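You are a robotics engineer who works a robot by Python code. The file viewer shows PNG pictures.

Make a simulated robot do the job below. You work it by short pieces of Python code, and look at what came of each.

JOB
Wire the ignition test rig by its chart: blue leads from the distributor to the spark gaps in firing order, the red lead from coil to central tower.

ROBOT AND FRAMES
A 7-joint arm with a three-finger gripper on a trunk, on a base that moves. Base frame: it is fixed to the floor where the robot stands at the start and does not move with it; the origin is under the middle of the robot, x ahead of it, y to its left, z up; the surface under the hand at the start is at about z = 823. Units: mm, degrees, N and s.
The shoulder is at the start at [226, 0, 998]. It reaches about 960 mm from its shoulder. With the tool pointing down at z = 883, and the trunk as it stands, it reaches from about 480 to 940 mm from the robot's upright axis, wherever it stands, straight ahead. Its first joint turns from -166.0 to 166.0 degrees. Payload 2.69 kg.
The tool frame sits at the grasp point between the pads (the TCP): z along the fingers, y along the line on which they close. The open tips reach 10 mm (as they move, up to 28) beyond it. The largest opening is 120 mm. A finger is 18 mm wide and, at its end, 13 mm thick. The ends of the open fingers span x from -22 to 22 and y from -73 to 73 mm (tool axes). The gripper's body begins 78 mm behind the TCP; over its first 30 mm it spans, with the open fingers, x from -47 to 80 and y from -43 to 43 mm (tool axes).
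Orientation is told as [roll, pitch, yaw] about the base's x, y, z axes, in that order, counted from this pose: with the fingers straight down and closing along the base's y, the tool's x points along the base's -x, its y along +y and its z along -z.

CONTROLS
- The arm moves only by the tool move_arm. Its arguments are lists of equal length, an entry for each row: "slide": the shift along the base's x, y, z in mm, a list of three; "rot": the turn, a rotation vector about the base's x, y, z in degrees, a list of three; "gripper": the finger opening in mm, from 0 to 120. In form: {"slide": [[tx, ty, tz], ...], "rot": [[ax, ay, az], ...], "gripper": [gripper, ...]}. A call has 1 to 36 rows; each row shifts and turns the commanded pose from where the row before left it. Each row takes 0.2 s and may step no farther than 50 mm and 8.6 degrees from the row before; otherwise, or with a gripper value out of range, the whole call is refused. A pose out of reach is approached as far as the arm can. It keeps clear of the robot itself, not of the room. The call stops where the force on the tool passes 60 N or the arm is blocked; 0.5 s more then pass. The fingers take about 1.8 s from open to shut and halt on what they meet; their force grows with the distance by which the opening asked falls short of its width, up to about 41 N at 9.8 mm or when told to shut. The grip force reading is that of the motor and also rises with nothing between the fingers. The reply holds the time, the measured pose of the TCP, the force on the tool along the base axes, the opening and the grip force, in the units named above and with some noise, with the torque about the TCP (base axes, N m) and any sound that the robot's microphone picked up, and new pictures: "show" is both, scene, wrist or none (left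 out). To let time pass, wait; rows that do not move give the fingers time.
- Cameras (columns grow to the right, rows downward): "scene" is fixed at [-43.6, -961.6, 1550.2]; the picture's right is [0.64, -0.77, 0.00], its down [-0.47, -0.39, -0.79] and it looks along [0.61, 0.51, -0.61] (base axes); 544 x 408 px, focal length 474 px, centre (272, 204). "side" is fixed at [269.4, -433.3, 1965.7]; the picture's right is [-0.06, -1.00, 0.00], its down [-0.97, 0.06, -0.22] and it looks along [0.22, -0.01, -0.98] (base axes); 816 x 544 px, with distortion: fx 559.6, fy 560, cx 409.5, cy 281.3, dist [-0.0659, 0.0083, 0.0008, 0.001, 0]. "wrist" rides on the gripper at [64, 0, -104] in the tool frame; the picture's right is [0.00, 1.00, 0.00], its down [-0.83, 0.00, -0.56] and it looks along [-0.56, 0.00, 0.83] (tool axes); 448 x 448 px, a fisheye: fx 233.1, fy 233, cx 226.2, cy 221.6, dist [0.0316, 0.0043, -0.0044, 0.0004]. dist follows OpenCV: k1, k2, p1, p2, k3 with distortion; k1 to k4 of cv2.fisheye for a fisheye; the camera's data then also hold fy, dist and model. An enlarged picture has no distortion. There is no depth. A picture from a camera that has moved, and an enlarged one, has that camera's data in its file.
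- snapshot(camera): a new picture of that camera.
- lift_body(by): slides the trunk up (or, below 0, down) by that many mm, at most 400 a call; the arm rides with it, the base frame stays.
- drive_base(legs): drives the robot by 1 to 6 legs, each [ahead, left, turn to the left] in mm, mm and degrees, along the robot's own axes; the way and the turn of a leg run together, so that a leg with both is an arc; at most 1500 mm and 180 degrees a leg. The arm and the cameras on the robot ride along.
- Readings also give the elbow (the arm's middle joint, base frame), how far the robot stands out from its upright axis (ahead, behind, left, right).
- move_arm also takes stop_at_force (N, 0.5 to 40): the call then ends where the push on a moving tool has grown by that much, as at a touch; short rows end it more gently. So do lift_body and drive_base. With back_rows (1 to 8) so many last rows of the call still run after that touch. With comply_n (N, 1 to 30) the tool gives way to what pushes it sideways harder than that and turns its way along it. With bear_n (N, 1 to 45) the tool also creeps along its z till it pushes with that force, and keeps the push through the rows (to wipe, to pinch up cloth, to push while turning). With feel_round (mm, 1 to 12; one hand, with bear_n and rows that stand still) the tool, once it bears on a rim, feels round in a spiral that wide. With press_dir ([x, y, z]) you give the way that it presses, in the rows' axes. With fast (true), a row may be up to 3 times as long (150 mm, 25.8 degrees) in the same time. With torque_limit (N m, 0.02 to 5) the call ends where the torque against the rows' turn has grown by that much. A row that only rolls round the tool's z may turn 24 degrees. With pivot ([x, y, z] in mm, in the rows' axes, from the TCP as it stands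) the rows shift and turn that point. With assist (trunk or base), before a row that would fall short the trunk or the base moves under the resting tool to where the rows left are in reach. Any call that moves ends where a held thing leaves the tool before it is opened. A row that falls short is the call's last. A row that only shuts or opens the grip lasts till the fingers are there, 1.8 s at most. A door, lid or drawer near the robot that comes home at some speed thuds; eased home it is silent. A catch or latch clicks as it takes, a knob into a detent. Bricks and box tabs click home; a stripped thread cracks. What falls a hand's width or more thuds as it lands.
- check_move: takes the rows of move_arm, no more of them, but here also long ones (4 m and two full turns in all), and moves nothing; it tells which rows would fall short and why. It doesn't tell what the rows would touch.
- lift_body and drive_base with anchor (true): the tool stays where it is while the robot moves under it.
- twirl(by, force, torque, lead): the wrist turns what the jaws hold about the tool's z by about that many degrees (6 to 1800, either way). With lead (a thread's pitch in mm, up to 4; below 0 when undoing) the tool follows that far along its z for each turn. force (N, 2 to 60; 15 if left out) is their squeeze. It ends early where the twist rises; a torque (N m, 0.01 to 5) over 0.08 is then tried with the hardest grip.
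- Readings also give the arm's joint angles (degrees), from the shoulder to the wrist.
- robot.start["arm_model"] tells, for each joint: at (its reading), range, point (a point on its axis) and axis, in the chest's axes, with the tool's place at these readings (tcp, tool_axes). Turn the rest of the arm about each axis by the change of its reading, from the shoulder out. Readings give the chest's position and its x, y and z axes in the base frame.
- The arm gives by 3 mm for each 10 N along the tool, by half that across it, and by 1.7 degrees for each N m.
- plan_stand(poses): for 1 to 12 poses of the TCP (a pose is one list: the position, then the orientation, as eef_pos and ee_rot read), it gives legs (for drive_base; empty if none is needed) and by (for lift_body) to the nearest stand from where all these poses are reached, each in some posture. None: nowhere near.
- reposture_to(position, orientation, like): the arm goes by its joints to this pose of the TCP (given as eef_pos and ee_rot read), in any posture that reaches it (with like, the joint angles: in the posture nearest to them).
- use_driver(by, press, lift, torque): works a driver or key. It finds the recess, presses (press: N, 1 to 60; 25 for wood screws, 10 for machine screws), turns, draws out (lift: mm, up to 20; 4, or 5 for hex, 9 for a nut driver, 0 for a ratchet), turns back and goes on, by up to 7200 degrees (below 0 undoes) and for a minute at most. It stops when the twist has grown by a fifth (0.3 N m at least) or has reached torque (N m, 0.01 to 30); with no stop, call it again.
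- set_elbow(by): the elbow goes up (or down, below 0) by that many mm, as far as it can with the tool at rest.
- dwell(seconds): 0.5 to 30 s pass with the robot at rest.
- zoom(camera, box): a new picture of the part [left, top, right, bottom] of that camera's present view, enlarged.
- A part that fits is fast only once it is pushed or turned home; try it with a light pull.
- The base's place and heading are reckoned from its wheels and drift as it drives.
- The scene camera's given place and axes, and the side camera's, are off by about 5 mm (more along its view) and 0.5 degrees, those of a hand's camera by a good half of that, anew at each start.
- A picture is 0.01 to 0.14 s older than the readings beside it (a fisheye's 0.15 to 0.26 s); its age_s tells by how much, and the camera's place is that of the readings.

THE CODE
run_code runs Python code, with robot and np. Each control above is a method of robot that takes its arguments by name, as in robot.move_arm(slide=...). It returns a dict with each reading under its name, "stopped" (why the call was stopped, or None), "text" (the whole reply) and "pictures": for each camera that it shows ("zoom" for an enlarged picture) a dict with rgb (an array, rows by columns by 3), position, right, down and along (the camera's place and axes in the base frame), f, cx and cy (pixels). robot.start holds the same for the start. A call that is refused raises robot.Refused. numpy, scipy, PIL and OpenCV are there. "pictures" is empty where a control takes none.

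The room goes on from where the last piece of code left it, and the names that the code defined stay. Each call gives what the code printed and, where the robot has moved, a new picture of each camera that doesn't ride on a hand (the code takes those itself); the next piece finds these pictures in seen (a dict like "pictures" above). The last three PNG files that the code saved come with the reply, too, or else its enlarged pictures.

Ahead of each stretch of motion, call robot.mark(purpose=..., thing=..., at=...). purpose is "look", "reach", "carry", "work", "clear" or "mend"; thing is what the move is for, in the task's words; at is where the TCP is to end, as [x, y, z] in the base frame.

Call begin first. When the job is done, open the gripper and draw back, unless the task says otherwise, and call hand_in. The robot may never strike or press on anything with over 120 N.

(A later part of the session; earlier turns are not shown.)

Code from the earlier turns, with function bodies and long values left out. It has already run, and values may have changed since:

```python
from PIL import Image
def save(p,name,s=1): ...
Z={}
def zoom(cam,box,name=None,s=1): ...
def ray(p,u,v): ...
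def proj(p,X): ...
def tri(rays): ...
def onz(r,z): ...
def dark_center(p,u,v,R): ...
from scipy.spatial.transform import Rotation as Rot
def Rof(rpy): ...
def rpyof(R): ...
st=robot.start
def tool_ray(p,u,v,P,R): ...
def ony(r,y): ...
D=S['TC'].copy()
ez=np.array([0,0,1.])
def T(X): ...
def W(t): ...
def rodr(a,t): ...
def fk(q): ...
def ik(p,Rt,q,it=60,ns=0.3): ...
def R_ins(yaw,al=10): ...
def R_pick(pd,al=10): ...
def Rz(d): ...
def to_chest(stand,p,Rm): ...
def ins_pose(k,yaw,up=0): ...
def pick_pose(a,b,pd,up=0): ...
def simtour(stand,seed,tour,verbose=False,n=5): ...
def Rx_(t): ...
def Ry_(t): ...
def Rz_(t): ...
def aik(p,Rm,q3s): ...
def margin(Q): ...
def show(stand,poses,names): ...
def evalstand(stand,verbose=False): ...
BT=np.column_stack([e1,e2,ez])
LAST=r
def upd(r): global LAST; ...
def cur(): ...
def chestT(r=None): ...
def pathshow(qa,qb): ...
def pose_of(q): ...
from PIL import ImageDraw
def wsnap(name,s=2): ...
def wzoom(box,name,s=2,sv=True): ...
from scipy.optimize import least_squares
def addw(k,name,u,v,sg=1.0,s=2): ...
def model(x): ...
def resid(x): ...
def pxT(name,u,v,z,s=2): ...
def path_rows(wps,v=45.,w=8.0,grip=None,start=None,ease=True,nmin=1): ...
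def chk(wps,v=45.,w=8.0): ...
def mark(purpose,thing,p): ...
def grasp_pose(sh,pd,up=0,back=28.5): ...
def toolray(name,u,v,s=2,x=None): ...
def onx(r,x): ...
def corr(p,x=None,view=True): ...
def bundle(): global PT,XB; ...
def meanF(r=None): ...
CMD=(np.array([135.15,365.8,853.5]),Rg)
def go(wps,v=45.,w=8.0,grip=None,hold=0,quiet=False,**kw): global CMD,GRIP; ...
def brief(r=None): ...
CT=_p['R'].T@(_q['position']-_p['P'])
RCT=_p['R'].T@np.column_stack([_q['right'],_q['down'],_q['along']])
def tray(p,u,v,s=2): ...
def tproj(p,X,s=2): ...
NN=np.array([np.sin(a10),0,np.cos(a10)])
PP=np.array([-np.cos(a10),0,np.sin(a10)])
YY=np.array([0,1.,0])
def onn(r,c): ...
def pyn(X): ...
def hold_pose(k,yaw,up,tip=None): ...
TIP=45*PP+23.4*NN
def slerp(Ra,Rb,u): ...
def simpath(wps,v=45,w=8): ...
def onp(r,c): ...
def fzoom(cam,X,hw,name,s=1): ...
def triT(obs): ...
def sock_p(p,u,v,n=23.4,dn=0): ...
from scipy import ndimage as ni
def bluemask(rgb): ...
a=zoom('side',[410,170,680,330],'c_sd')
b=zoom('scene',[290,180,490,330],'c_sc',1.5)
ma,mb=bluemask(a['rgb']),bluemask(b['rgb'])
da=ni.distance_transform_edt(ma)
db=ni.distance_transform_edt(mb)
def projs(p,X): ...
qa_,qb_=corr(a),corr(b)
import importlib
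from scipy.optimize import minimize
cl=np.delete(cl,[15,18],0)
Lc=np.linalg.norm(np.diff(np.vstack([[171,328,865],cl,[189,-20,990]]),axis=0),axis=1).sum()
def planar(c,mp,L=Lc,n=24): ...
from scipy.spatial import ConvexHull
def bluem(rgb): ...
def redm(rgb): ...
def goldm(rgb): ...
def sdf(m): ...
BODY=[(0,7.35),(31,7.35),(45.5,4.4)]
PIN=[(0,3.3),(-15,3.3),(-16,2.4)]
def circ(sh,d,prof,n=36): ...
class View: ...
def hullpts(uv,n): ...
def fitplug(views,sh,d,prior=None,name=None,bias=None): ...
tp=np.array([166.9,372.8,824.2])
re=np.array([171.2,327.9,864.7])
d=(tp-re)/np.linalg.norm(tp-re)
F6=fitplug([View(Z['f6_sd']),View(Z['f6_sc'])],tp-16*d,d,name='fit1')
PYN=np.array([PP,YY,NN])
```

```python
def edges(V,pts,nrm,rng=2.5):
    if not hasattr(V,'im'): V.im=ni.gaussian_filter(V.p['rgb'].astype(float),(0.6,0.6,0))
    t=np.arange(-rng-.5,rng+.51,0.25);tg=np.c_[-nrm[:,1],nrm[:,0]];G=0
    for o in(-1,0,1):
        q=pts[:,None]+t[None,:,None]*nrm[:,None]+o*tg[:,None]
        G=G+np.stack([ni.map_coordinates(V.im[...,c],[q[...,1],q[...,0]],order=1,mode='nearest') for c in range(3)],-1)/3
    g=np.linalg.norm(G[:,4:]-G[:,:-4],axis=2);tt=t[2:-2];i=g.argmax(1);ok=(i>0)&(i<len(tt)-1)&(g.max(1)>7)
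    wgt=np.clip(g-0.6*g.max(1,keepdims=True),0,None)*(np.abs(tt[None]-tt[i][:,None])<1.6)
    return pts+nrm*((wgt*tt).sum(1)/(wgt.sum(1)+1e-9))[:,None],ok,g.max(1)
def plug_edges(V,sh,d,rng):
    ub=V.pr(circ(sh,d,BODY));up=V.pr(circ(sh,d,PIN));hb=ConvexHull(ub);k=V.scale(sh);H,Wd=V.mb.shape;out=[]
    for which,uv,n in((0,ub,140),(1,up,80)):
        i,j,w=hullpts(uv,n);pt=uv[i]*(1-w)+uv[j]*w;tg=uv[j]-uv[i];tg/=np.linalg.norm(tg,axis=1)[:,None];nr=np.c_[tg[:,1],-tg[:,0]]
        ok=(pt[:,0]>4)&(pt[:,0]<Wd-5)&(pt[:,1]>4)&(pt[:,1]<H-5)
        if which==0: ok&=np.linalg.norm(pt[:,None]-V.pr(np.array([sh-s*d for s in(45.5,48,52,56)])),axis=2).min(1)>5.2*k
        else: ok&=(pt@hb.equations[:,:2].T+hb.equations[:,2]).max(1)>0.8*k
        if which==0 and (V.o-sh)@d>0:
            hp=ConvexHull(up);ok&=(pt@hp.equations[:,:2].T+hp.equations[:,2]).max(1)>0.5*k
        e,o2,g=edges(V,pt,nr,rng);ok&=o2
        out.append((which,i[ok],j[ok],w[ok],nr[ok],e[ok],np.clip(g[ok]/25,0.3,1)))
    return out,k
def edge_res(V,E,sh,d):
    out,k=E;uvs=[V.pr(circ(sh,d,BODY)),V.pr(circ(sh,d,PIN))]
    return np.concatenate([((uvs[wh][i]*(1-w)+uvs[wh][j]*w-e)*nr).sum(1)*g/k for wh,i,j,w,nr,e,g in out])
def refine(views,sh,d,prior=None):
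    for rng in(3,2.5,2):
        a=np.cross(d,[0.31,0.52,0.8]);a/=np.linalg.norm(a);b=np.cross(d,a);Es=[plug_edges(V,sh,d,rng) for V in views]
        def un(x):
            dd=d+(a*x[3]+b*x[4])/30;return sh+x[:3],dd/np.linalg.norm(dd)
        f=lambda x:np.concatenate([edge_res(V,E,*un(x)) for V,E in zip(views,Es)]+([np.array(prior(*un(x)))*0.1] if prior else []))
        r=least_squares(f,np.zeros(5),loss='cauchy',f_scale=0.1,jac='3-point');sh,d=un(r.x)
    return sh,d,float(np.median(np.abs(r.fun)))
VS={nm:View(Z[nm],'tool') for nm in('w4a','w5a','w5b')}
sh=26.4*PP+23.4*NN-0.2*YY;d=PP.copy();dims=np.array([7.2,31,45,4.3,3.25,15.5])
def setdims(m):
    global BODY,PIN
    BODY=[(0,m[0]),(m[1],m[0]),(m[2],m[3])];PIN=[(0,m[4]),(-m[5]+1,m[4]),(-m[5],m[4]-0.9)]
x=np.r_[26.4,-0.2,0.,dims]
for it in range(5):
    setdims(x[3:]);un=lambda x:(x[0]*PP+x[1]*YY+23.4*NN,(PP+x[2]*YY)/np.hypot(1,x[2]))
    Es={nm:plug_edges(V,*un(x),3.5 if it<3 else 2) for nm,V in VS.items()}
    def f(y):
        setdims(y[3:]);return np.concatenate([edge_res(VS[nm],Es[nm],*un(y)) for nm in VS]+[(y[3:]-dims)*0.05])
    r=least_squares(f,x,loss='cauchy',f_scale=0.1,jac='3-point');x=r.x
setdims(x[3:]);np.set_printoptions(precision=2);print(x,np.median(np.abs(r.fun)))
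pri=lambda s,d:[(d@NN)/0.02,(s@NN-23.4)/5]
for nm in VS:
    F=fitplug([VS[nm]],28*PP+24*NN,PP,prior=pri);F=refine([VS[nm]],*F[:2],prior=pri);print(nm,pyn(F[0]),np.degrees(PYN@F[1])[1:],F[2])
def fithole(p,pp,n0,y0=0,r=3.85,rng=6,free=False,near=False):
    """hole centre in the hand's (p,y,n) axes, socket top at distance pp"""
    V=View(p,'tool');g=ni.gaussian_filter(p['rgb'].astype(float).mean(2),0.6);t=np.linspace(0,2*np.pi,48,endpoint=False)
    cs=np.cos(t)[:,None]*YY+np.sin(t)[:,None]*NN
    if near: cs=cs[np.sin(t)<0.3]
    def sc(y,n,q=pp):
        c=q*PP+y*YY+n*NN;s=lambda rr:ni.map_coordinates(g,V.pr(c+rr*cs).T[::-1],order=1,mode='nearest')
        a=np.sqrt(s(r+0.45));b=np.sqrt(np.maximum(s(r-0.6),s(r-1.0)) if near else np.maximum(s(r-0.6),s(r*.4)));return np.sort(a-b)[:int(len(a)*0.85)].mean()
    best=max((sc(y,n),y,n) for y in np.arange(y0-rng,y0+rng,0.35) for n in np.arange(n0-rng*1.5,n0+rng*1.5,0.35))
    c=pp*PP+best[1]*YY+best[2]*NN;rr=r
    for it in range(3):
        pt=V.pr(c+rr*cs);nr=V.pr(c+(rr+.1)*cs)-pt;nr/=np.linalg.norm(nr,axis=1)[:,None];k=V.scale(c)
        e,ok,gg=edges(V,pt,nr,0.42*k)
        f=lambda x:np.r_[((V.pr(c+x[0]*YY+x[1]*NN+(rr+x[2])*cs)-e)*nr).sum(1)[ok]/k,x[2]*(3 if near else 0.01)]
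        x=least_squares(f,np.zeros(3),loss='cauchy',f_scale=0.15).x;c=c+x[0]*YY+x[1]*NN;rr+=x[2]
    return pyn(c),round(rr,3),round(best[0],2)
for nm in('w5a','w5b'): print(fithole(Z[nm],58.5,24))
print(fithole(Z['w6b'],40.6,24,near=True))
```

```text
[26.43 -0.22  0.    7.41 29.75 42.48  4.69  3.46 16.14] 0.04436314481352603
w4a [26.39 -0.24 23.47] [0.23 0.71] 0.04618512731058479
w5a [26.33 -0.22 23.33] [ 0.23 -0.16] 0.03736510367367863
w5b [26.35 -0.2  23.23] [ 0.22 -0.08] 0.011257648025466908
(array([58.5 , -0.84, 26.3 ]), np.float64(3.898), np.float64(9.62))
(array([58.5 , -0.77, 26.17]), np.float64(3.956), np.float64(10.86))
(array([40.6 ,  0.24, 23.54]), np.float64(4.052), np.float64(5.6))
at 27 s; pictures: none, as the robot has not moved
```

```python
np.set_printoptions(precision=1)
def plug_grasp(sh,d,back=0,ps=28.0,n0=22.5,roll=0,nv=None):
    if nv is None: nv=-ez-(-ez@d)*d
    else: nv=nv-(nv@d)*d
    nv=nv/np.linalg.norm(nv);nv=Rot.from_rotvec(d*np.radians(roll)).apply(nv)
    Rm=np.column_stack([d,np.cross(d,nv),nv])@PYN
    return sh-ps*d-n0*nv-back*Rm[:,2],Rm
HB={'fing':lambda g:([-22,-g/2-13,-20],[22,g/2+13,27.5]),'knuck':lambda g:([-22,-max(g/2+21,30),-50],[22,max(g/2+21,30),-12]),'prox':lambda g:([-22,-40,-78],[22,40,-50]),'body':lambda g:([-47,-45,-135],[47,45,-78]),'cam':lambda g:([45,-18,-135],[92,18,-88])}
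def boxd(X,lo,hi):
    q=np.maximum(np.array(lo)-X,X-np.array(hi));return np.linalg.norm(np.maximum(q,0),axis=1)+np.minimum(q.max(1),0)
def segd(X,a,b):
    t=np.clip((X-a)@(b-a)/((b-a)@(b-a)),0,1);return np.linalg.norm(X-a-t[:,None]*(b-a),axis=1)
def bez(a,da,b,db,L):
    t=np.linspace(0,1,40)[:,None]
    def c(h): return (1-t)**3*a+3*t*(1-t)**2*(a+h*da)+3*t*t*(1-t)*(b+h*db)+t**3*b
    hs=np.arange(10,400,4);ls=[np.linalg.norm(np.diff(c(h),axis=0),axis=1).sum() for h in hs];return c(hs[np.argmin(np.abs(np.array(ls)-L))])
PLUGGED=['G6'];ARCH={}
def arch(a,b,L=462): return bez(PT[a]+[0,0,44],ez,PT[b]+[0,0,44],ez,L)
def obstacles(skip=()):
    ob={}
    for k in PT:
        if k[0]=='R':continue
        ob[k]=(np.array([PT[k]-[0,0,z] for z in(6,14)]),9.5 if True else 0)
        if k in PLUGGED and 'plug'+k not in skip: ob['plug'+k]=(np.array([PT[k]+[0,0,z] for z in(4,12,20,28,38)]),7.5)
    ob['rail']=(np.array([[a,b,915] for a in(172,206) for b in range(-150,256,15)]),6)
    ob['coil']=(np.array([[PT['C'][0]+24*np.cos(t),PT['C'][1]+24*np.sin(t),917] for t in np.arange(0,6.28,.5)]),6)
    ob['board']=(np.array([[272,b,z] for b in range(88,950,15) for z in range(830,1216,15)]),0)
    for k,v in ARCH.items():
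        if k not in skip: ob[k]=(v,3.3)
    return ob
def clearance(wps,v=45,w=8,g=20,skip=(),held=False,thr=25,start=None,check=True):
    rows,ps=path_rows(wps,v/3,w/3,None,start or CMD,ease=False);c,Rh=chestT();q=np.array(LAST['joint angles'],float);ob=obstacles(skip);res={};werr=0;mm=99
    for i,(p,Rm) in enumerate(ps):
        q,err,pts=ik(Rh.T@(p-c),Rh.T@Rm,q,10,0.03);werr=max(werr,err);mm=min(mm,margin(q));el=Rh@pts[3]+c;wr=p-235*Rm[:,2]
        for k,(X,r) in ob.items():
            Xt=(X-p)@Rm;ds={n:boxd(Xt,*b(g)).min() for n,b in HB.items()}
            ds['wrist']=segd(X,p-175*Rm[:,2],wr).min()-54;ds['fore']=segd(X,el,wr).min()-50
            if held: ds['held']=segd(Xt,-14*PP+23*NN,41*PP+23*NN).min()-6
            n=min(ds,key=ds.get);dd=ds[n]-r
            if dd<res.get(k,(thr,))[0]: res[k]=(round(dd),n,round(i/(len(ps)-1),2))
    print('clear',sorted(res.items(),key=lambda kv:kv[1][0])[:9],'ik',round(werr,1),round(mm),q.round())
    if check:
        rows,ps=path_rows(wps,v,w,None,start or CMD);print(len(rows['slide']),'rows:',robot.check_move(**{k:x[:36] for k,x in rows.items()})['text'])
def fixfit(tip,rear,name,col='blue',cams=('side','scene'),extra=()):
    tip=np.array(tip,float);rear=np.array(rear,float);d=(tip-rear)/np.linalg.norm(tip-rear);vs=list(extra)
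    for cam in cams:
        base=dict(st['pictures'][cam]);base['cam']=cam;u,v=proj(corr(base),W((tip+rear)/2));H,Wd=base['rgb'].shape[:2];hw=45 if cam=='side' else 40;hh=hw*H/Wd
        u=np.clip(u,hw,Wd-hw);v=np.clip(v,hh,H-hh);p=dict(robot.zoom(camera=cam,box=[int(u-hw),int(v-hh),int(u+hw),int(v+hh)])['pictures']['zoom']);p['cam']=cam;vs.append(View(p,'T',col))
    F=fitplug(vs,tip-16*d,d);F=refine(vs,*F[:2]);drawfit(vs,F[0],F[1],name)
    print('shoulder',F[0],'dir',F[1].round(3).tolist(),'az',round(np.degrees(np.arctan2(F[1][1],F[1][0]))),'pitch',round(np.degrees(np.arcsin(-F[1][2]))),'res',round(F[2],2));return F[0],F[1]
def drawfit(views,sh,d,name,hole=None,sz=330):
    ims=[]
    for V in views:
        c=V.pr(sh-(14 if hole is None else 2)*d)[0];hw=42*V.scale(sh);S_=sz/(2*hw)
        im=Image.fromarray(V.p['rgb']).transform((sz,sz),Image.AFFINE,(1/S_,0,c[0]+.5-hw,0,1/S_,c[1]+.5-hw),Image.BICUBIC);dr=ImageDraw.Draw(im)
        for prof in(BODY,PIN):
            uv=V.pr(circ(sh,d,prof));h=ConvexHull(uv).vertices
            for i in h[::2]: dr.point(tuple((uv[i]-c+hw)*S_),fill=(0,255,0))
        if hole is not None:
            for t in np.arange(0,6.28,.4): dr.point(tuple((V.pr(PYN.T@hole+3.95*(np.cos(t)*YY+np.sin(t)*NN))[0]-c+hw)*S_),fill=(0,255,255))
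        ims.append(np.array(im))
    Image.fromarray(np.hstack(ims)).save(name+'.png')
sh6,d6=fixfit(tp,re,'fit1')
ARCH['c6']=np.vstack([[171,328,865],cl,[189,-20,990]])
pg,Rg=plug_grasp(sh6,d6,32);Ra=CMD[1];hh=Ra@NN
wps=[(CMD[0]-35*hh+[0,0,4],Ra),(np.array([100,-10,1012]),slerp(Ra,Rg,0.08)),(np.array([95,160,1015]),slerp(Ra,Rg,0.45)),(np.array([125,350,960]),slerp(Ra,Rg,0.85)),(plug_grasp(sh6,d6,62)[0]-[5,0,0],Rg),(pg,Rg)]
print(pg,Rg[:,2]);clearance(wps,g=24,skip=['plugG6'])
```

```text
shoulder [168.4 358.8 835.6] dir [-0.061, 0.737, -0.673] az 95 pitch 42 res 0.06
[167.5 370.2 898.1] [ 0.  -0.5 -0.8]
clear [('c6', (-6, 'fing', 0.0)), ('T5', (-1, 'body', 0.04)), ('G6', (0, 'fing', 0.0)), ('T7', (4, 'body', 0.04)), ('G7', (13, 'fing', 0.02)), ('T6', (19, 'body', 0.0)), ('G5', (19, 'fing', 0.0)), ('T2', (19, 'body', 0.07))] ik 0.0 2 [-11. 107. -96.  80. -95. 110. 132.]
16 rows: every row is in reach
at 27 s; pictures: scene, side, fit1.png
```

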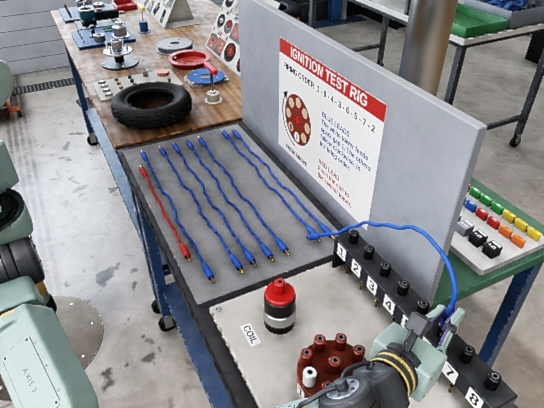

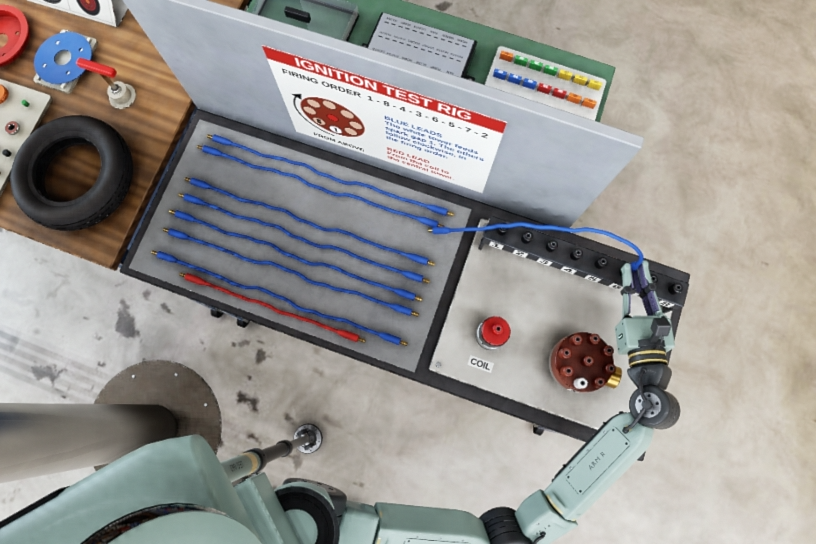

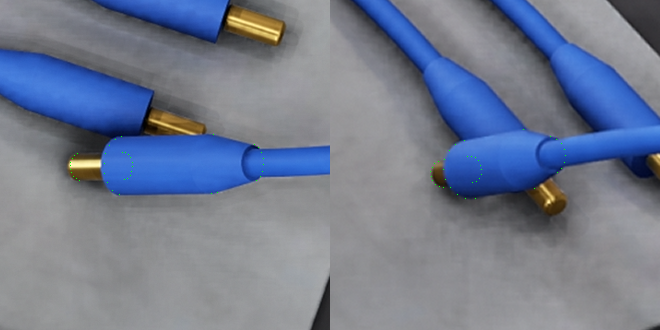

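```python
NV=np.array([0.06,0,-1])
pg,Rg=plug_grasp(sh6,d6,28,nv=NV);Ra=CMD[1];hh=Ra@NN
wps=[(CMD[0]-22*hh+[0,0,12],Ra),(np.array([108,-20,1012]),slerp(Ra,Rg,0.08)),(np.array([95,160,1010]),slerp(Ra,Rg,0.45)),(np.array([125,350,950]),slerp(Ra,Rg,0.85)),(plug_grasp(sh6,d6,52,nv=NV)[0]-[5,0,0],Rg),(pg,Rg)]
clearance(wps,g=24,skip=['plugG6'])
mark('clear','plug in spark gap 6',wps[1][0])
go([(CMD[0]+[0,0,-1.2],None)],grip=24,hold=1)
mark('reach','free plug of the lead in gap 6',plug_grasp(sh6,d6,0,nv=NV)[0])
go(wps,v=42,hold=2)
def look_plug(sh,d,name='fit1',col='blue',plane=None):
    """fit a lying plug in the wrist picture; returns shoulder and direction in tool axes"""
    p=wzoom([166,135,286,255],'wl',sv=False);V=View(p,'tool',col);P_,R_=CMD
    s0=R_.T@(sh-P_);d0=R_.T@d;nn=R_.T@(plane if plane is not None else R_@NN)
    pri=lambda s,dd:[((dd-d0)@nn)/0.02,((s-s0)@nn)/1.0]
    F=fitplug([V],s0,d0,prior=pri);F=refine([V],*F[:2],prior=pri);drawfit([V],F[0],F[1],name,sz=448)
    print('seen-expected (p,y,n)',pyn(F[0]-s0),'angles',np.degrees(PYN@F[1])[1:],'res',round(F[2],2));return P_+R_@F[0],R_@F[1]
sh,d=look_plug(sh6,d6)
```

```text
clear [('c6', (-6, 'fing', 0.0)), ('G6', (0, 'fing', 0.0)), ('T5', (1, 'body', 0.0)), ('T7', (11, 'body', 0.02)), ('G7', (16, 'fing', 0.0)), ('T6', (19, 'body', 0.0)), ('G5', (19, 'fing', 0.0))] ik 0.0 4 [ -8. 106. -93.  86. -99. 109. 133.]
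16 rows: every row is in reach
t 27.2 T [168.6 -28.2 973.9] F [ 0.3  0.  -0.5] open 23.8 0.1 q [45, 70, -59, 76, -64, 51, -50] el [-359, 36, 889] stop None
    meas-cmd [ 0.7 -1.1  0.8] [ 0.  0. -0.]
t 31.0 T [164.1 368.1 893. ] F [ 0.  -0.6 -0.3] open 23.8 0.1 q [-8, 109, -96, 86, -96, 105, 133] el [-112, 229, 1111] stop None
    meas-cmd [ 0.5  0.4 -1.6] [0.1 0.1 0. ]
seen-expected (p,y,n) [-1.  -0.1 -1.3] angles [-0.1  0.7] res 0.02
at 31 s; pictures: scene, side, fit1.png
```

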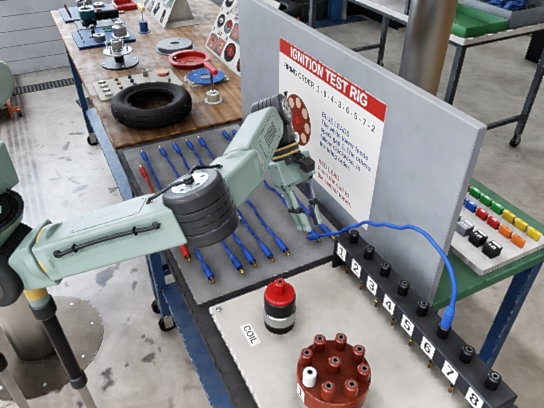

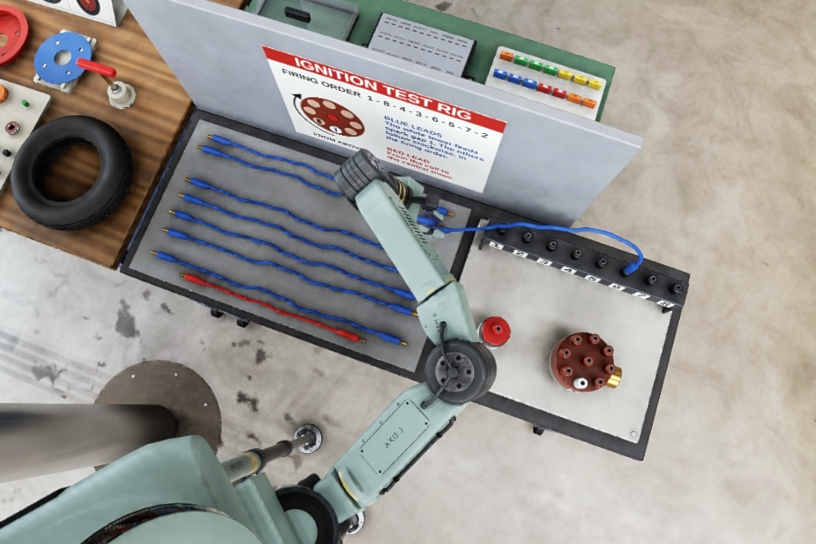

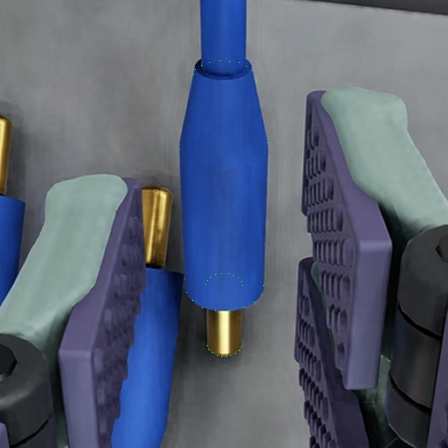

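```python
pg,Rg=plug_grasp(sh,d6,0,nv=NV)
go([(pg,Rg)],v=10,grip=22,quiet=True)
go([(pg,Rg)],grip=0,hold=2)
def inhand(name='fit1',col='blue',n0=22.5,sig=3,draw=True):
    global TIP,SH,DP,VH
    p=wzoom([176,155,276,265],'wh',sv=False);V=View(p,'tool',col);VH=V
    pri=lambda s,dd:[(dd@NN)/0.04,(s@NN-n0)/sig]
    F=fitplug([V],28*PP+n0*NN,PP,prior=lambda s,dd:[(dd@NN)/0.02,(s@NN-n0)/0.5]);F=refine([V],*F[:2],prior=pri);F=refine([V],*F[:2],prior=pri)
    SH,DP=F[:2];TIP=SH+16.1*DP
    if draw: drawfit([V],SH,DP,name,sz=448)
    print('in hand: shoulder',pyn(SH),'tip',pyn(TIP),'angles',np.degrees(PYN@DP)[1:],'res',round(F[2],3))
inhand()
ZS=946.4
def hold_pose(k,yaw,up):
    Rm=R_ins(yaw);return np.array([PT[k][0],PT[k][1],ZS+up])-Rm@TIP,Rm
pG,RG=hold_pose('T6',5,10);Ra=CMD[1];ARCH.pop('c6')
wps=[(CMD[0]+[-8,0,45],slerp(Ra,RG,0.05)),(np.array([100,270,1000]),slerp(Ra,RG,0.4)),(np.array([45,130,1025]),slerp(Ra,RG,0.8)),(pG+[0,8,16],RG),(pG,RG)]
clearance(wps,v=38,g=15,held=True)
```

```text
t 33.5 T [167.4 351.7 871.5] F [ 0. -0. -0.] open 15.6 40.8 q [-7, 108, -98, 87, -98, 103, 133] el [-112, 217, 1100] stop None
    meas-cmd [ 0.3 -1.4 -1.2] [0.1 0.1 0. ]
in hand: shoulder [28.5 -0.5 22.7] tip [44.6 -0.7 22.9] angles [-0.6  0.7] res 0.032
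clear [('T6', (6, 'held', 1.0)), ('T5', (23, 'held', 1.0)), ('T3', (24, 'held', 1.0))] ik 0.0 6 [ 78.  83. -78. 114. -69.  26. -22.]
16 rows: every row is in reach
at 34 s; pictures: scene, side, fit1.png
```

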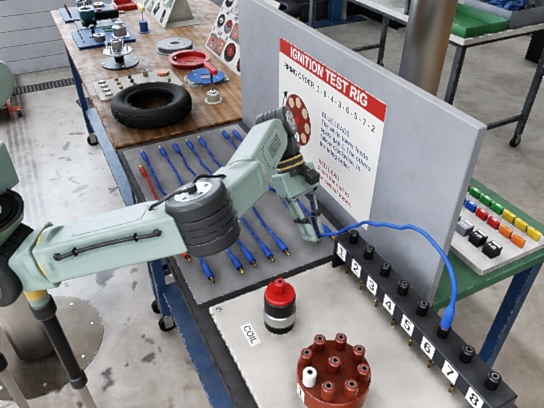

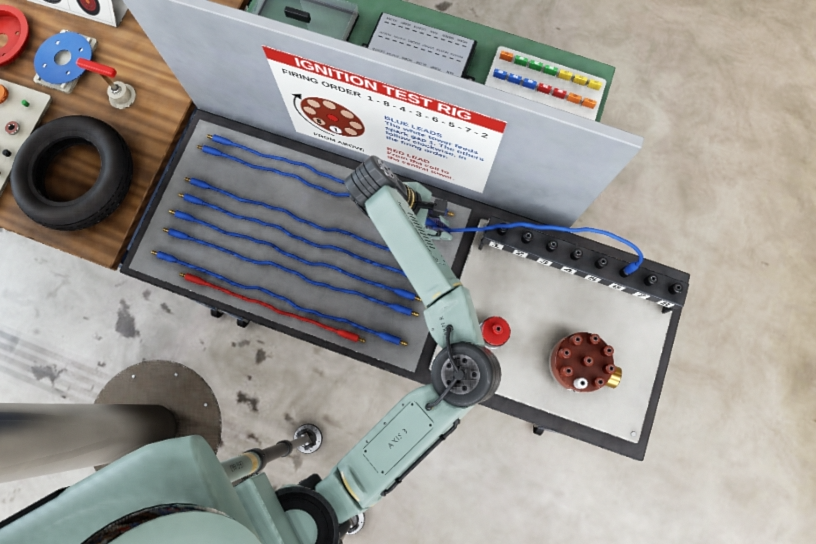

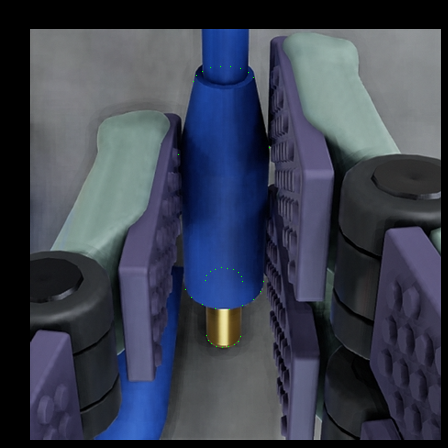

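```python
def aim(col='blue',name='fit1',near=False):
    inhand(col=col,n0=SH@NN,sig=1.0,draw=False)
    zt=0.5*(cur()[0][2]+CMD[0][2]);pp=zt-ZS
    p=wzoom([191,212,261,272],'wk',sv=False)
    H,rr,scv=fithole(p,pp,TIP@NN,TIP[1],rng=4.5,near=near,r=3.95)
    off=H-pyn(TIP);drawfit([View(p,'tool',col)],SH,DP,name,hole=H,sz=448)
    print('hole-tip (p,y,n)',off,'r',rr,'score',scv);return off
mark('carry','blue lead from gap 6 to its distributor tower',hold_pose('T6',5,-16)[0])
go(wps,v=38,hold=2)
off=aim()
```

```text
t 37.4 T [  20.    -0.1 1000.6] F [-0.1 -0.3 -0.4] open 15.6 40.8 q [78, 83, -78, 114, -70, 26, -22] el [-552, 45, 958] stop None
    meas-cmd [ 1.  -0.9 -0.4] [ 0.1  0.  -0.2]
in hand: shoulder [29.  -0.5 22.7] tip [45.1 -0.7 22.6] angles [-0.7 -0.4] res 0.027
hole-tip (p,y,n) [ 9.3 -0.5  1.5] r 3.976 score 6.92
at 38 s; pictures: scene, side, fit1.png
```

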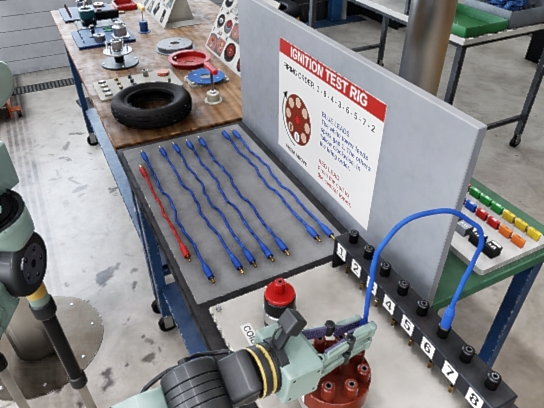

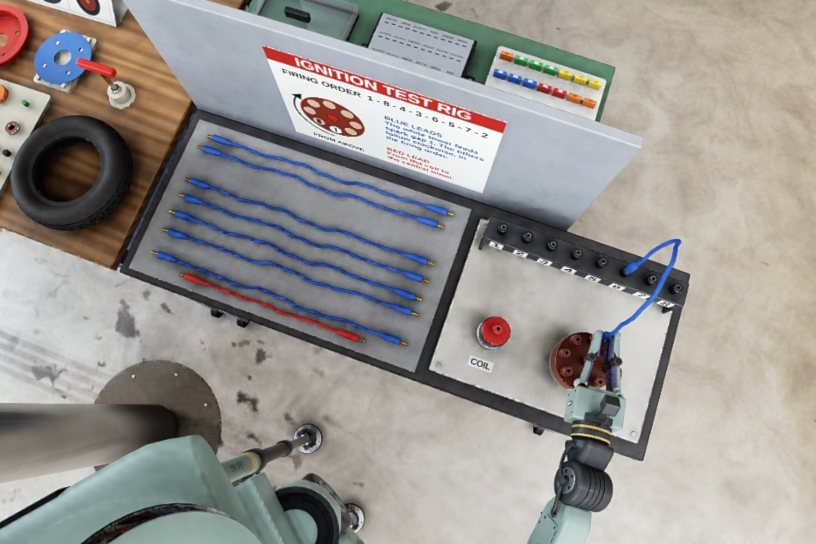

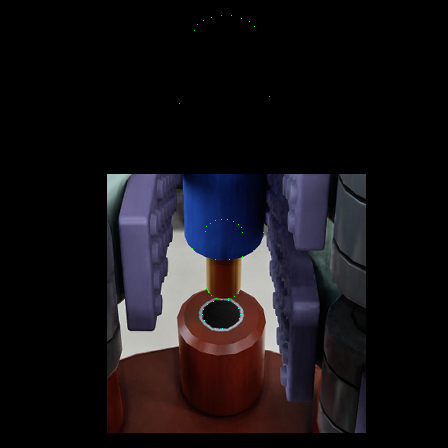

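```python
def enter(off,depth=4.5):
    Rm=CMD[1];p1=CMD[0]+off[1]*Rm[:,1]+off[2]*(Rm@NN)
    go([(p1-[0,0,0.45*off[0]],None),(p1-[0,0,off[0]+depth],None)],v=3.5,hold=2)
    p=wzoom([191,205,261,265],'we',1)
enter(off)
print(fithole(Z['we'],0.5*(cur()[0][2]+CMD[0][2])-ZS,TIP@NN,TIP[1],rng=3,near=True,r=3.95),pyn(TIP))
```

```text
t 39.4 T [ 21.5   1.7 986.4] F [ 0.6 -0.3  2.9] open 15.6 40.5 q [78, 82, -80, 114, -70, 25, -23] el [-558, 45, 950] stop None
    meas-cmd [ 1.   0.2 -0.7] [ 0.   0.  -0.3]
(array([40.4, -0.4, 20.7]), np.float64(3.961), np.float64(4.16)) [45.1 -0.7 22.6]
at 39 s; pictures: scene, side, we.png
```

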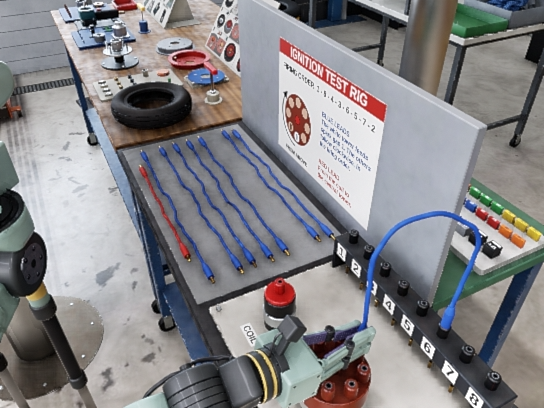

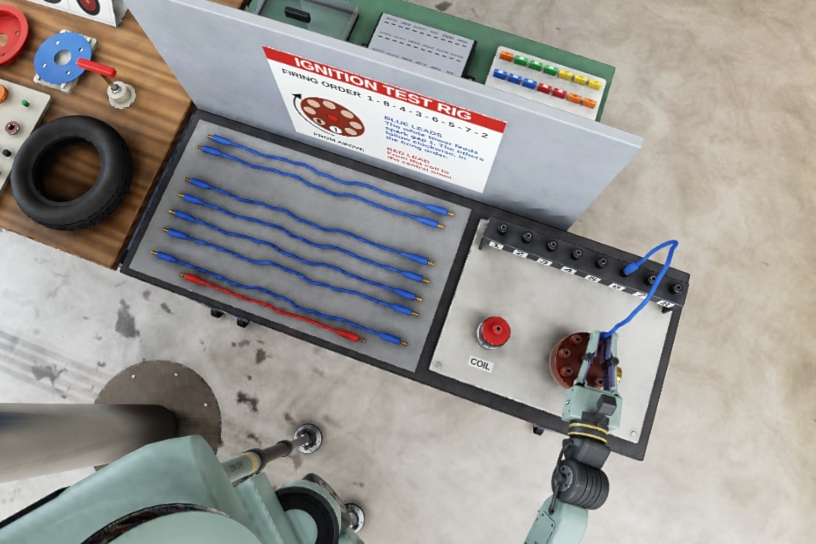

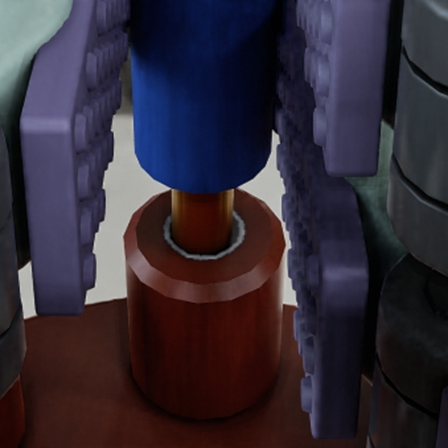

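```python
def press(thing,dz=23,pull=True):
    global CMD
    mark('work','press home '+thing,CMD[0]-[0,0,13])
    r=go([(CMD[0]-[0,0,dz],None)],v=3.2,stop_at_force=24,hold=2);snap='snap' in r['text']
    if not snap or r['stopped']: 
        wzoom([191,205,261,265],'we',1);return False
    F=meanF()[2]
    if pull:
        mark('work','light pull on '+thing,cur()[0])
        go([(CMD[0]+[0,0,0.55*F+2.6],None)],v=6,hold=2)
    wzoom([191,205,261,265],'we',1)
    return True
print(press('blue plug in the tower for gap 6'))
```

```text
t 41.5 T [ 19.3   0.9 974.2] F [ 3.4 -1.2 21.6] open 15.6 40.5 q [79, 79, -81, 115, -71, 23, -25] el [-557, 47, 932] stop None
    heard: snap
    meas-cmd [-1.2 -0.6 10.1] [-0.2 -1.5 -0.4]
t 42.7 T [ 22.1  -0.2 975.6] F [ 0.1 -0.9 -8.1] open 15.6 41.1 q [78, 81, -81, 115, -71, 25, -23] el [-558, 44, 945] stop None
    meas-cmd [ 1.6 -1.7 -3. ] [ 0.1  0.6 -0.2]
True
at 43 s; pictures: scene, side, we.png
```

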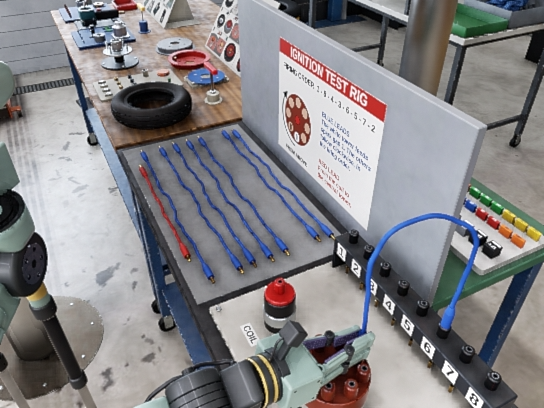

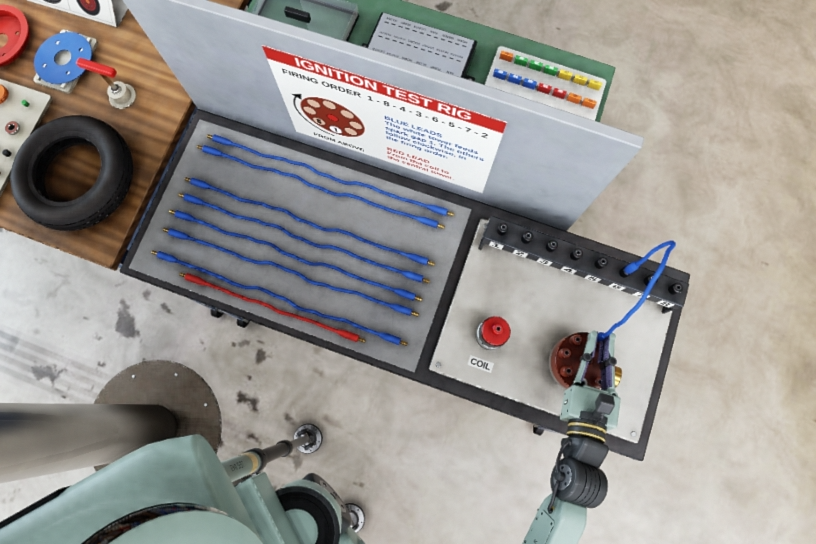

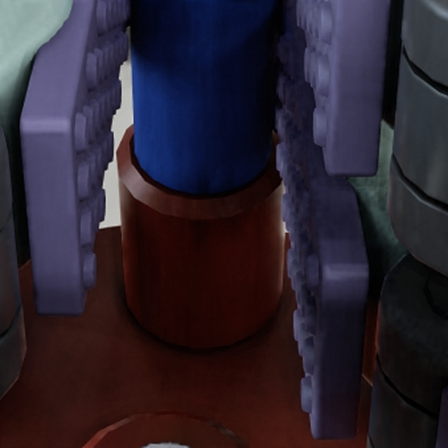

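```python
def press(thing,dz=22.5,pull=True):
    global CMD
    mark('work','press home '+thing,CMD[0]-[0,0,13])
    r=go([(CMD[0]-[0,0,dz],None)],v=3.2,stop_at_force=24,hold=2);snap='snap' in r['text']
    if not snap or r['stopped']: 
        wzoom([191,205,261,265],'we',1);return False
    F=meanF()[2]
    if pull:
        mark('work','light pull on '+thing,cur()[0])
        go([(CMD[0]+[0,0,0.49*F+1.9],None)],v=6,hold=2)
    wzoom([191,205,261,265],'we',1)
    return True
def release(thing,to,g=22):
    mark('clear',thing,to)
    go([(CMD[0]+[0,0,0.49*meanF()[2]],None)],grip=g,hold=1,quiet=True)
PLUGGED.append('T6');ARCH['a6']=arch('G6','T6')
shp,dp=fixfit(PT['R5'],PT['R5']+[0,59,0],'fit0')
dp[2]=0;dp/=np.linalg.norm(dp);shp[2]=830.5
pg,Rg=plug_grasp(shp,dp,0,n0=23.4);pg=pg+[0,0,24];Ra=CMD[1];hh=Ra@NN
wps=[(CMD[0]-22*hh+[0,0,12],Ra),(np.array([-25,40,1015]),slerp(Ra,Rg,0.1)),(np.array([30,200,1015]),slerp(Ra,Rg,0.5)),(pg+[-8,-12,45],slerp(Ra,Rg,0.95)),(pg,Rg)]
clearance(wps,g=22,skip=['plugT6'])
```

```text
shoulder [ 99.6 350.6 831.6] dir [0.004, -1.0, 0.026] az -90 pitch -2 res 0.04
clear [('a6', (-11, 'fing', 0.0)), ('T6', (4, 'fing', 0.0)), ('T3', (7, 'fing', 0.0)), ('T5', (7, 'fing', 0.0)), ('TC', (11, 'fing', 0.0)), ('T1', (12, 'body', 0.0)), ('T7', (13, 'knuck', 0.0)), ('T4', (15, 'knuck', 0.0)), ('T8', (17, 'knuck', 0.0))] ik 0.0 7 [  5. 111. -92.  97. -75.  93. -40.]
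16 rows: every row is in reach
at 43 s; pictures: scene, side, fit0.png
```

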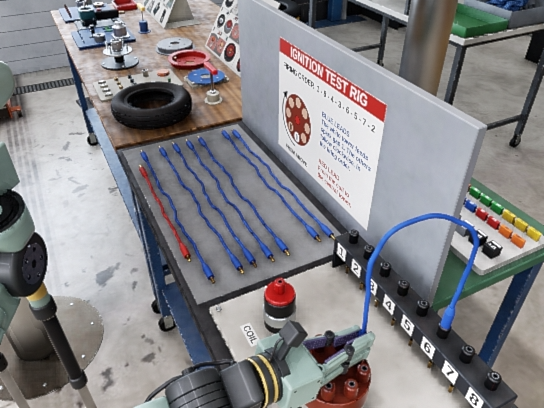

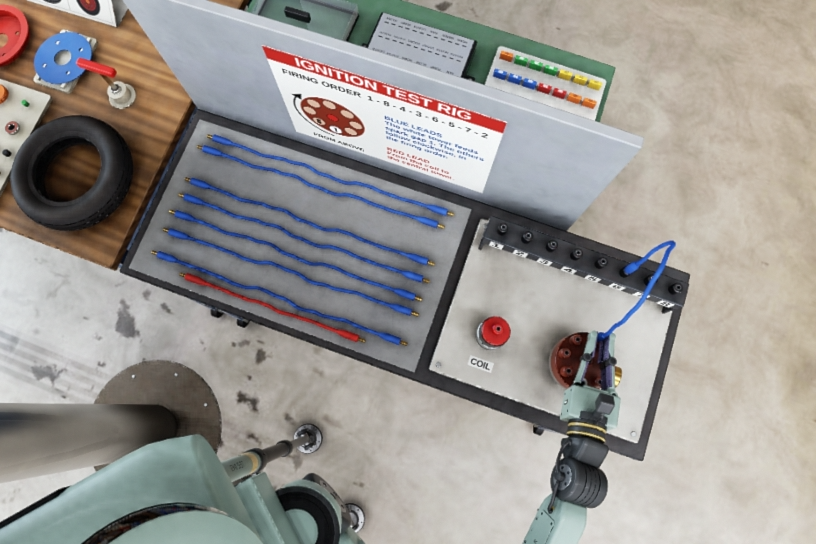

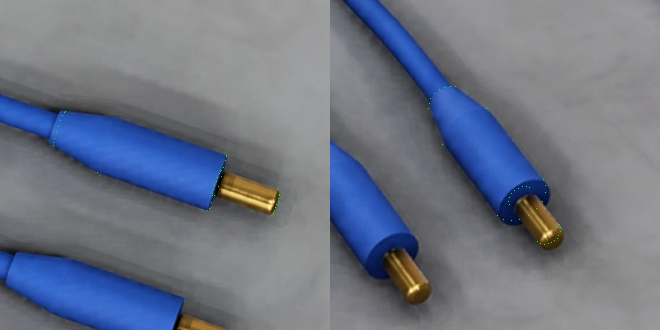

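```python
def sync(k=0.3):
    global CMD
    p,Rm=cur();CMD=(CMD[0]+k*(p-CMD[0]),slerp(CMD[1],Rm,k))
def grasp_flat(shp,dp,col='blue',roll=0,g=21):
    sh,d=look_plug(shp,dp,'fit0',col,plane=-ez)
    if np.linalg.norm(sh-shp)>6: print('CHECK');return False
    d[2]=0;d/=np.linalg.norm(d)
    pg,Rg=plug_grasp(sh,d,0,n0=23.4,roll=roll);dzv=pg[2]-853.9;pg[2]=853.9+0.5*np.clip(dzv,-2,2)+abs(roll)*0.3;print('dz by vision',round(dzv,1))
    go([(pg+[0,0,12],Rg),(pg,Rg)],v=8,grip=g,hold=2)
    F=meanF()[2]
    if F>8: print('FORCE');return False
    go([(pg+[0,0,0.3*max(F-1,0)],Rg)],grip=0,hold=2)
    inhand(col=col,n0=23.4,sig=1.5)
    return True
release('plug in the tower for gap 6',wps[1][0])
mark('reach','second blue lead, right plug',pg-[0,0,24])
go(wps,v=42,hold=2);sync()
print(grasp_flat(shp,dp))
pG,RG=hold_pose('G5',-15,10);Ra=CMD[1]
wps=[(CMD[0]+[0,-3,40],slerp(Ra,RG,0.03)),(np.array([105,300,975]),slerp(Ra,RG,0.35)),(np.array([125,160,1015]),slerp(Ra,RG,0.78)),(pG+[-10,15,14],slerp(Ra,RG,0.98)),(pG,RG)]
clearance(wps+[(pG-[0,0,27],RG)],v=36,g=15,held=True,thr=40)
```

```text
t 47.2 T [ 99.1 377.2 877.6] F [ 0.8  0.3 -0.7] open 22.5 0.0 q [5, 109, -90, 97, -78, 95, -39] el [-153, 156, 1114] stop None
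    meas-cmd [-0.3 -1.5 -0.3] [-0.1 -0.1  0. ]
seen-expected (p,y,n) [-1.1  1.5 -1.5] angles [0.2 1.5] res 0.02
dz by vision 1.5
t 48.3 T [101.  379.2 854.5] F [-0.4 -0.6  0.9] open 21.3 0.1 q [5, 107, -92, 97, -80, 94, -39] el [-151, 163, 1104] stop None
    meas-cmd [ 0.2 -0.5 -0.1] [-0.1 -0.1 -0.2]
t 49.7 T [101.1 379.4 854. ] F [0.7 0.1 1.4] open 14.2 40.9 q [5, 107, -92, 97, -80, 93, -39] el [-151, 163, 1104] stop None
    meas-cmd [ 0.3 -0.3 -0.6] [-0.1 -0.2 -0.2]
in hand: shoulder [28.8 -0.3 23.6] tip [44.9 -0.2 23.9] angles [0. 1.] res 0.043
True
clear [('G5', (-15, 'held', 1.0)), ('T3', (1, 'body', 1.0)), ('T6', (10, 'body', 1.0)), ('plugT6', (11, 'body', 1.0)), ('T4', (11, 'wrist', 1.0)), ('rail', (12, 'held', 1.0)), ('a6', (15, 'body', 0.98)), ('G4', (21, 'fing', 1.0)), ('plugG6', (21, 'fing', 1.0))] ik 0.0 14 [  49.   65.  -69.  113. -149.   47.   36.]
19 rows: every row is in reach
at 50 s; pictures: scene, side, fit0.png, fit1.png
```

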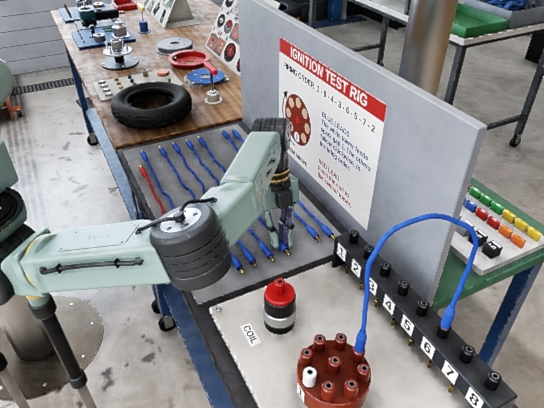

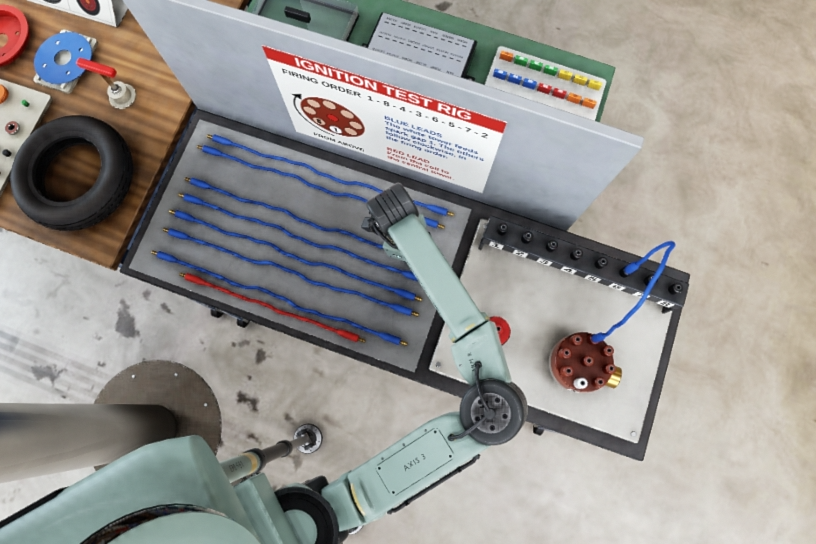

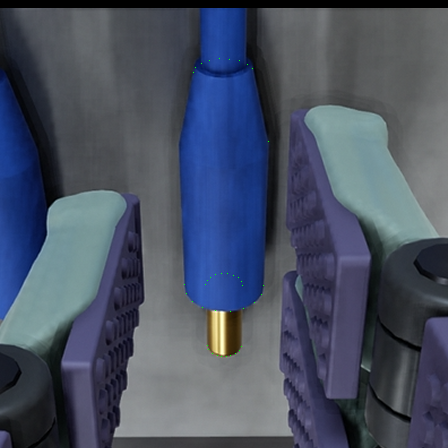

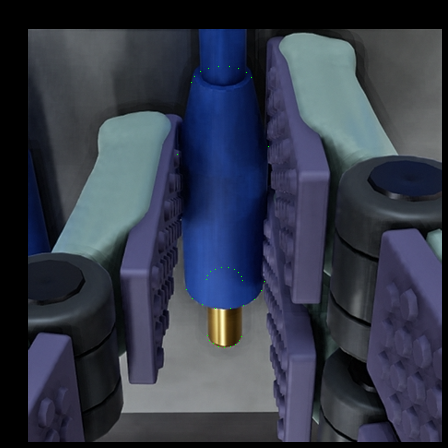

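```python
pG,RG=hold_pose('G5',-19,10);Ra=CMD[1]
wps=[(CMD[0]+[0,-3,40],slerp(Ra,RG,0.03)),(np.array([105,300,975]),slerp(Ra,RG,0.35)),(np.array([125,160,1015]),slerp(Ra,RG,0.78)),(pG+[-10,15,14],slerp(Ra,RG,0.98)),(pG,RG)]
clearance(wps+[(pG-[0,0,27],RG)],v=36,g=15,held=True,thr=40)
def arrive(wps,thing,k,yaw,v=36,col='blue'):
    mark('carry',thing,hold_pose(k,yaw,-16)[0])
    r=go(wps,v=v,hold=2);sync()
    off=aim(col,'fit0')
    if r['stopped'] or np.hypot(off[1],off[2])>4.5 or abs(off[0]-10)>4: print('CHECK');return off
    enter(off)
    print(fithole(Z['we'],0.5*(cur()[0][2]+CMD[0][2])-ZS,TIP@NN,TIP[1],rng=3,near=True,r=3.95),pyn(TIP))
    return off
ZS=945.8
off=arrive(wps,'blue lead to spark gap 5','G5',-19)
```

```text
clear [('G5', (-15, 'held', 1.0)), ('T3', (1, 'body', 1.0)), ('rail', (12, 'held', 1.0)), ('T4', (14, 'body', 1.0)), ('T6', (19, 'body', 1.0)), ('G4', (20, 'fing', 1.0)), ('plugT6', (20, 'body', 0.95)), ('plugG6', (21, 'fing', 1.0)), ('G6', (23, 'fing', 1.0))] ik 0.0 8 [  48.   66.  -70.  114. -156.   51.   43.]
19 rows: every row is in reach
t 53.8 T [ 166.3   38.2 1000.7] F [ 0.7 -0.1 -0.5] open 14.7 40.8 q [48, 72, -70, 113, -152, 52, 47] el [-372, 32, 900] stop None
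    meas-cmd [ 0.5  0.4 -0.6] [ 0. -0.  0.]
in hand: shoulder [29.2 -0.2 23.9] tip [45.3 -0.2 23.9] angles [0.2 0.2] res 0.024
hole-tip (p,y,n) [9.8 0.1 2.3] r 4.026 score 3.37
t 57.7 T [168.1  37.1 989.4] F [-0.4  0.7  4.8] open 14.7 41.3 q [48, 71, -72, 113, -154, 50, 48] el [-376, 38, 890] stop None
    meas-cmd [0.1 0.1 2.6] [-0.1 -0.1  0.1]
(array([42.3, -0.4, 22.6]), np.float64(3.916), np.float64(6.87)) [45.3 -0.2 23.9]
at 58 s; pictures: scene, side, fit0.png, we.png
```

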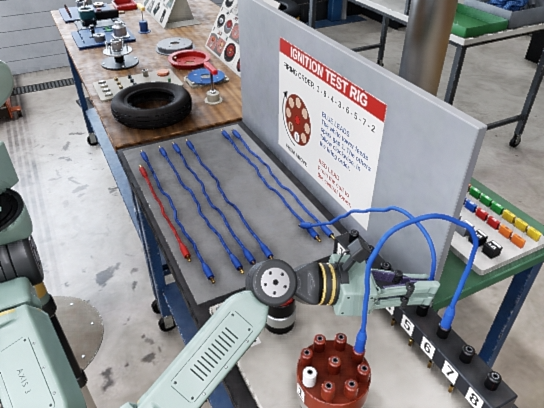

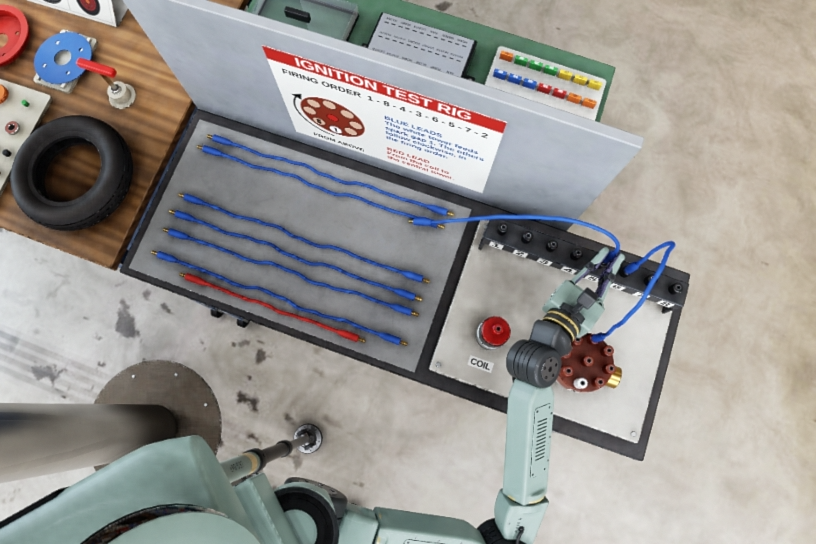

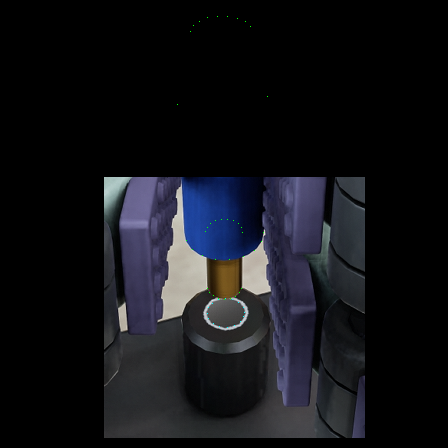

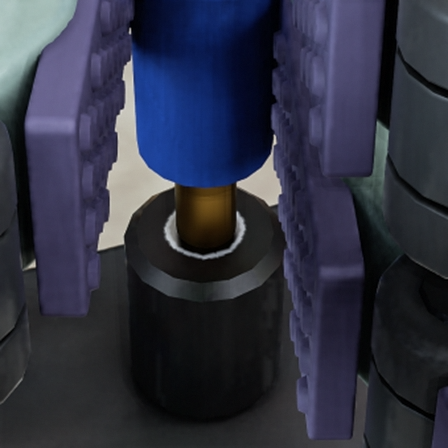

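```python
ok=press('blue plug in spark gap 5',22);print(ok)
a=zoom('side',[380,190,470,250],'f_sd');a['cam']='side';b=zoom('scene',[275,195,355,255],'f_sc',1.5);b['cam']='scene'
```

```text
t 59.9 T [166.8  37.1 973.9] F [ 2.1 -0.2 17.5] open 14.5 40.6 q [49, 68, -73, 114, -157, 49, 47] el [-377, 40, 875] stop None
    heard: snap
    meas-cmd [-1.2  0.1  9.1] [-0.5 -1.   0.1]
t 60.8 T [168.4  36.8 974.3] F [-0.5  1.1  0.1] open 14.5 41.4 q [49, 69, -72, 113, -155, 50, 47] el [-377, 37, 878] stop None
    meas-cmd [ 0.4 -0.2 -1. ] [0.1 0.1 0.1]
True
at 61 s; pictures: scene, side, we.png, f_sd.png, f_sc.png
```

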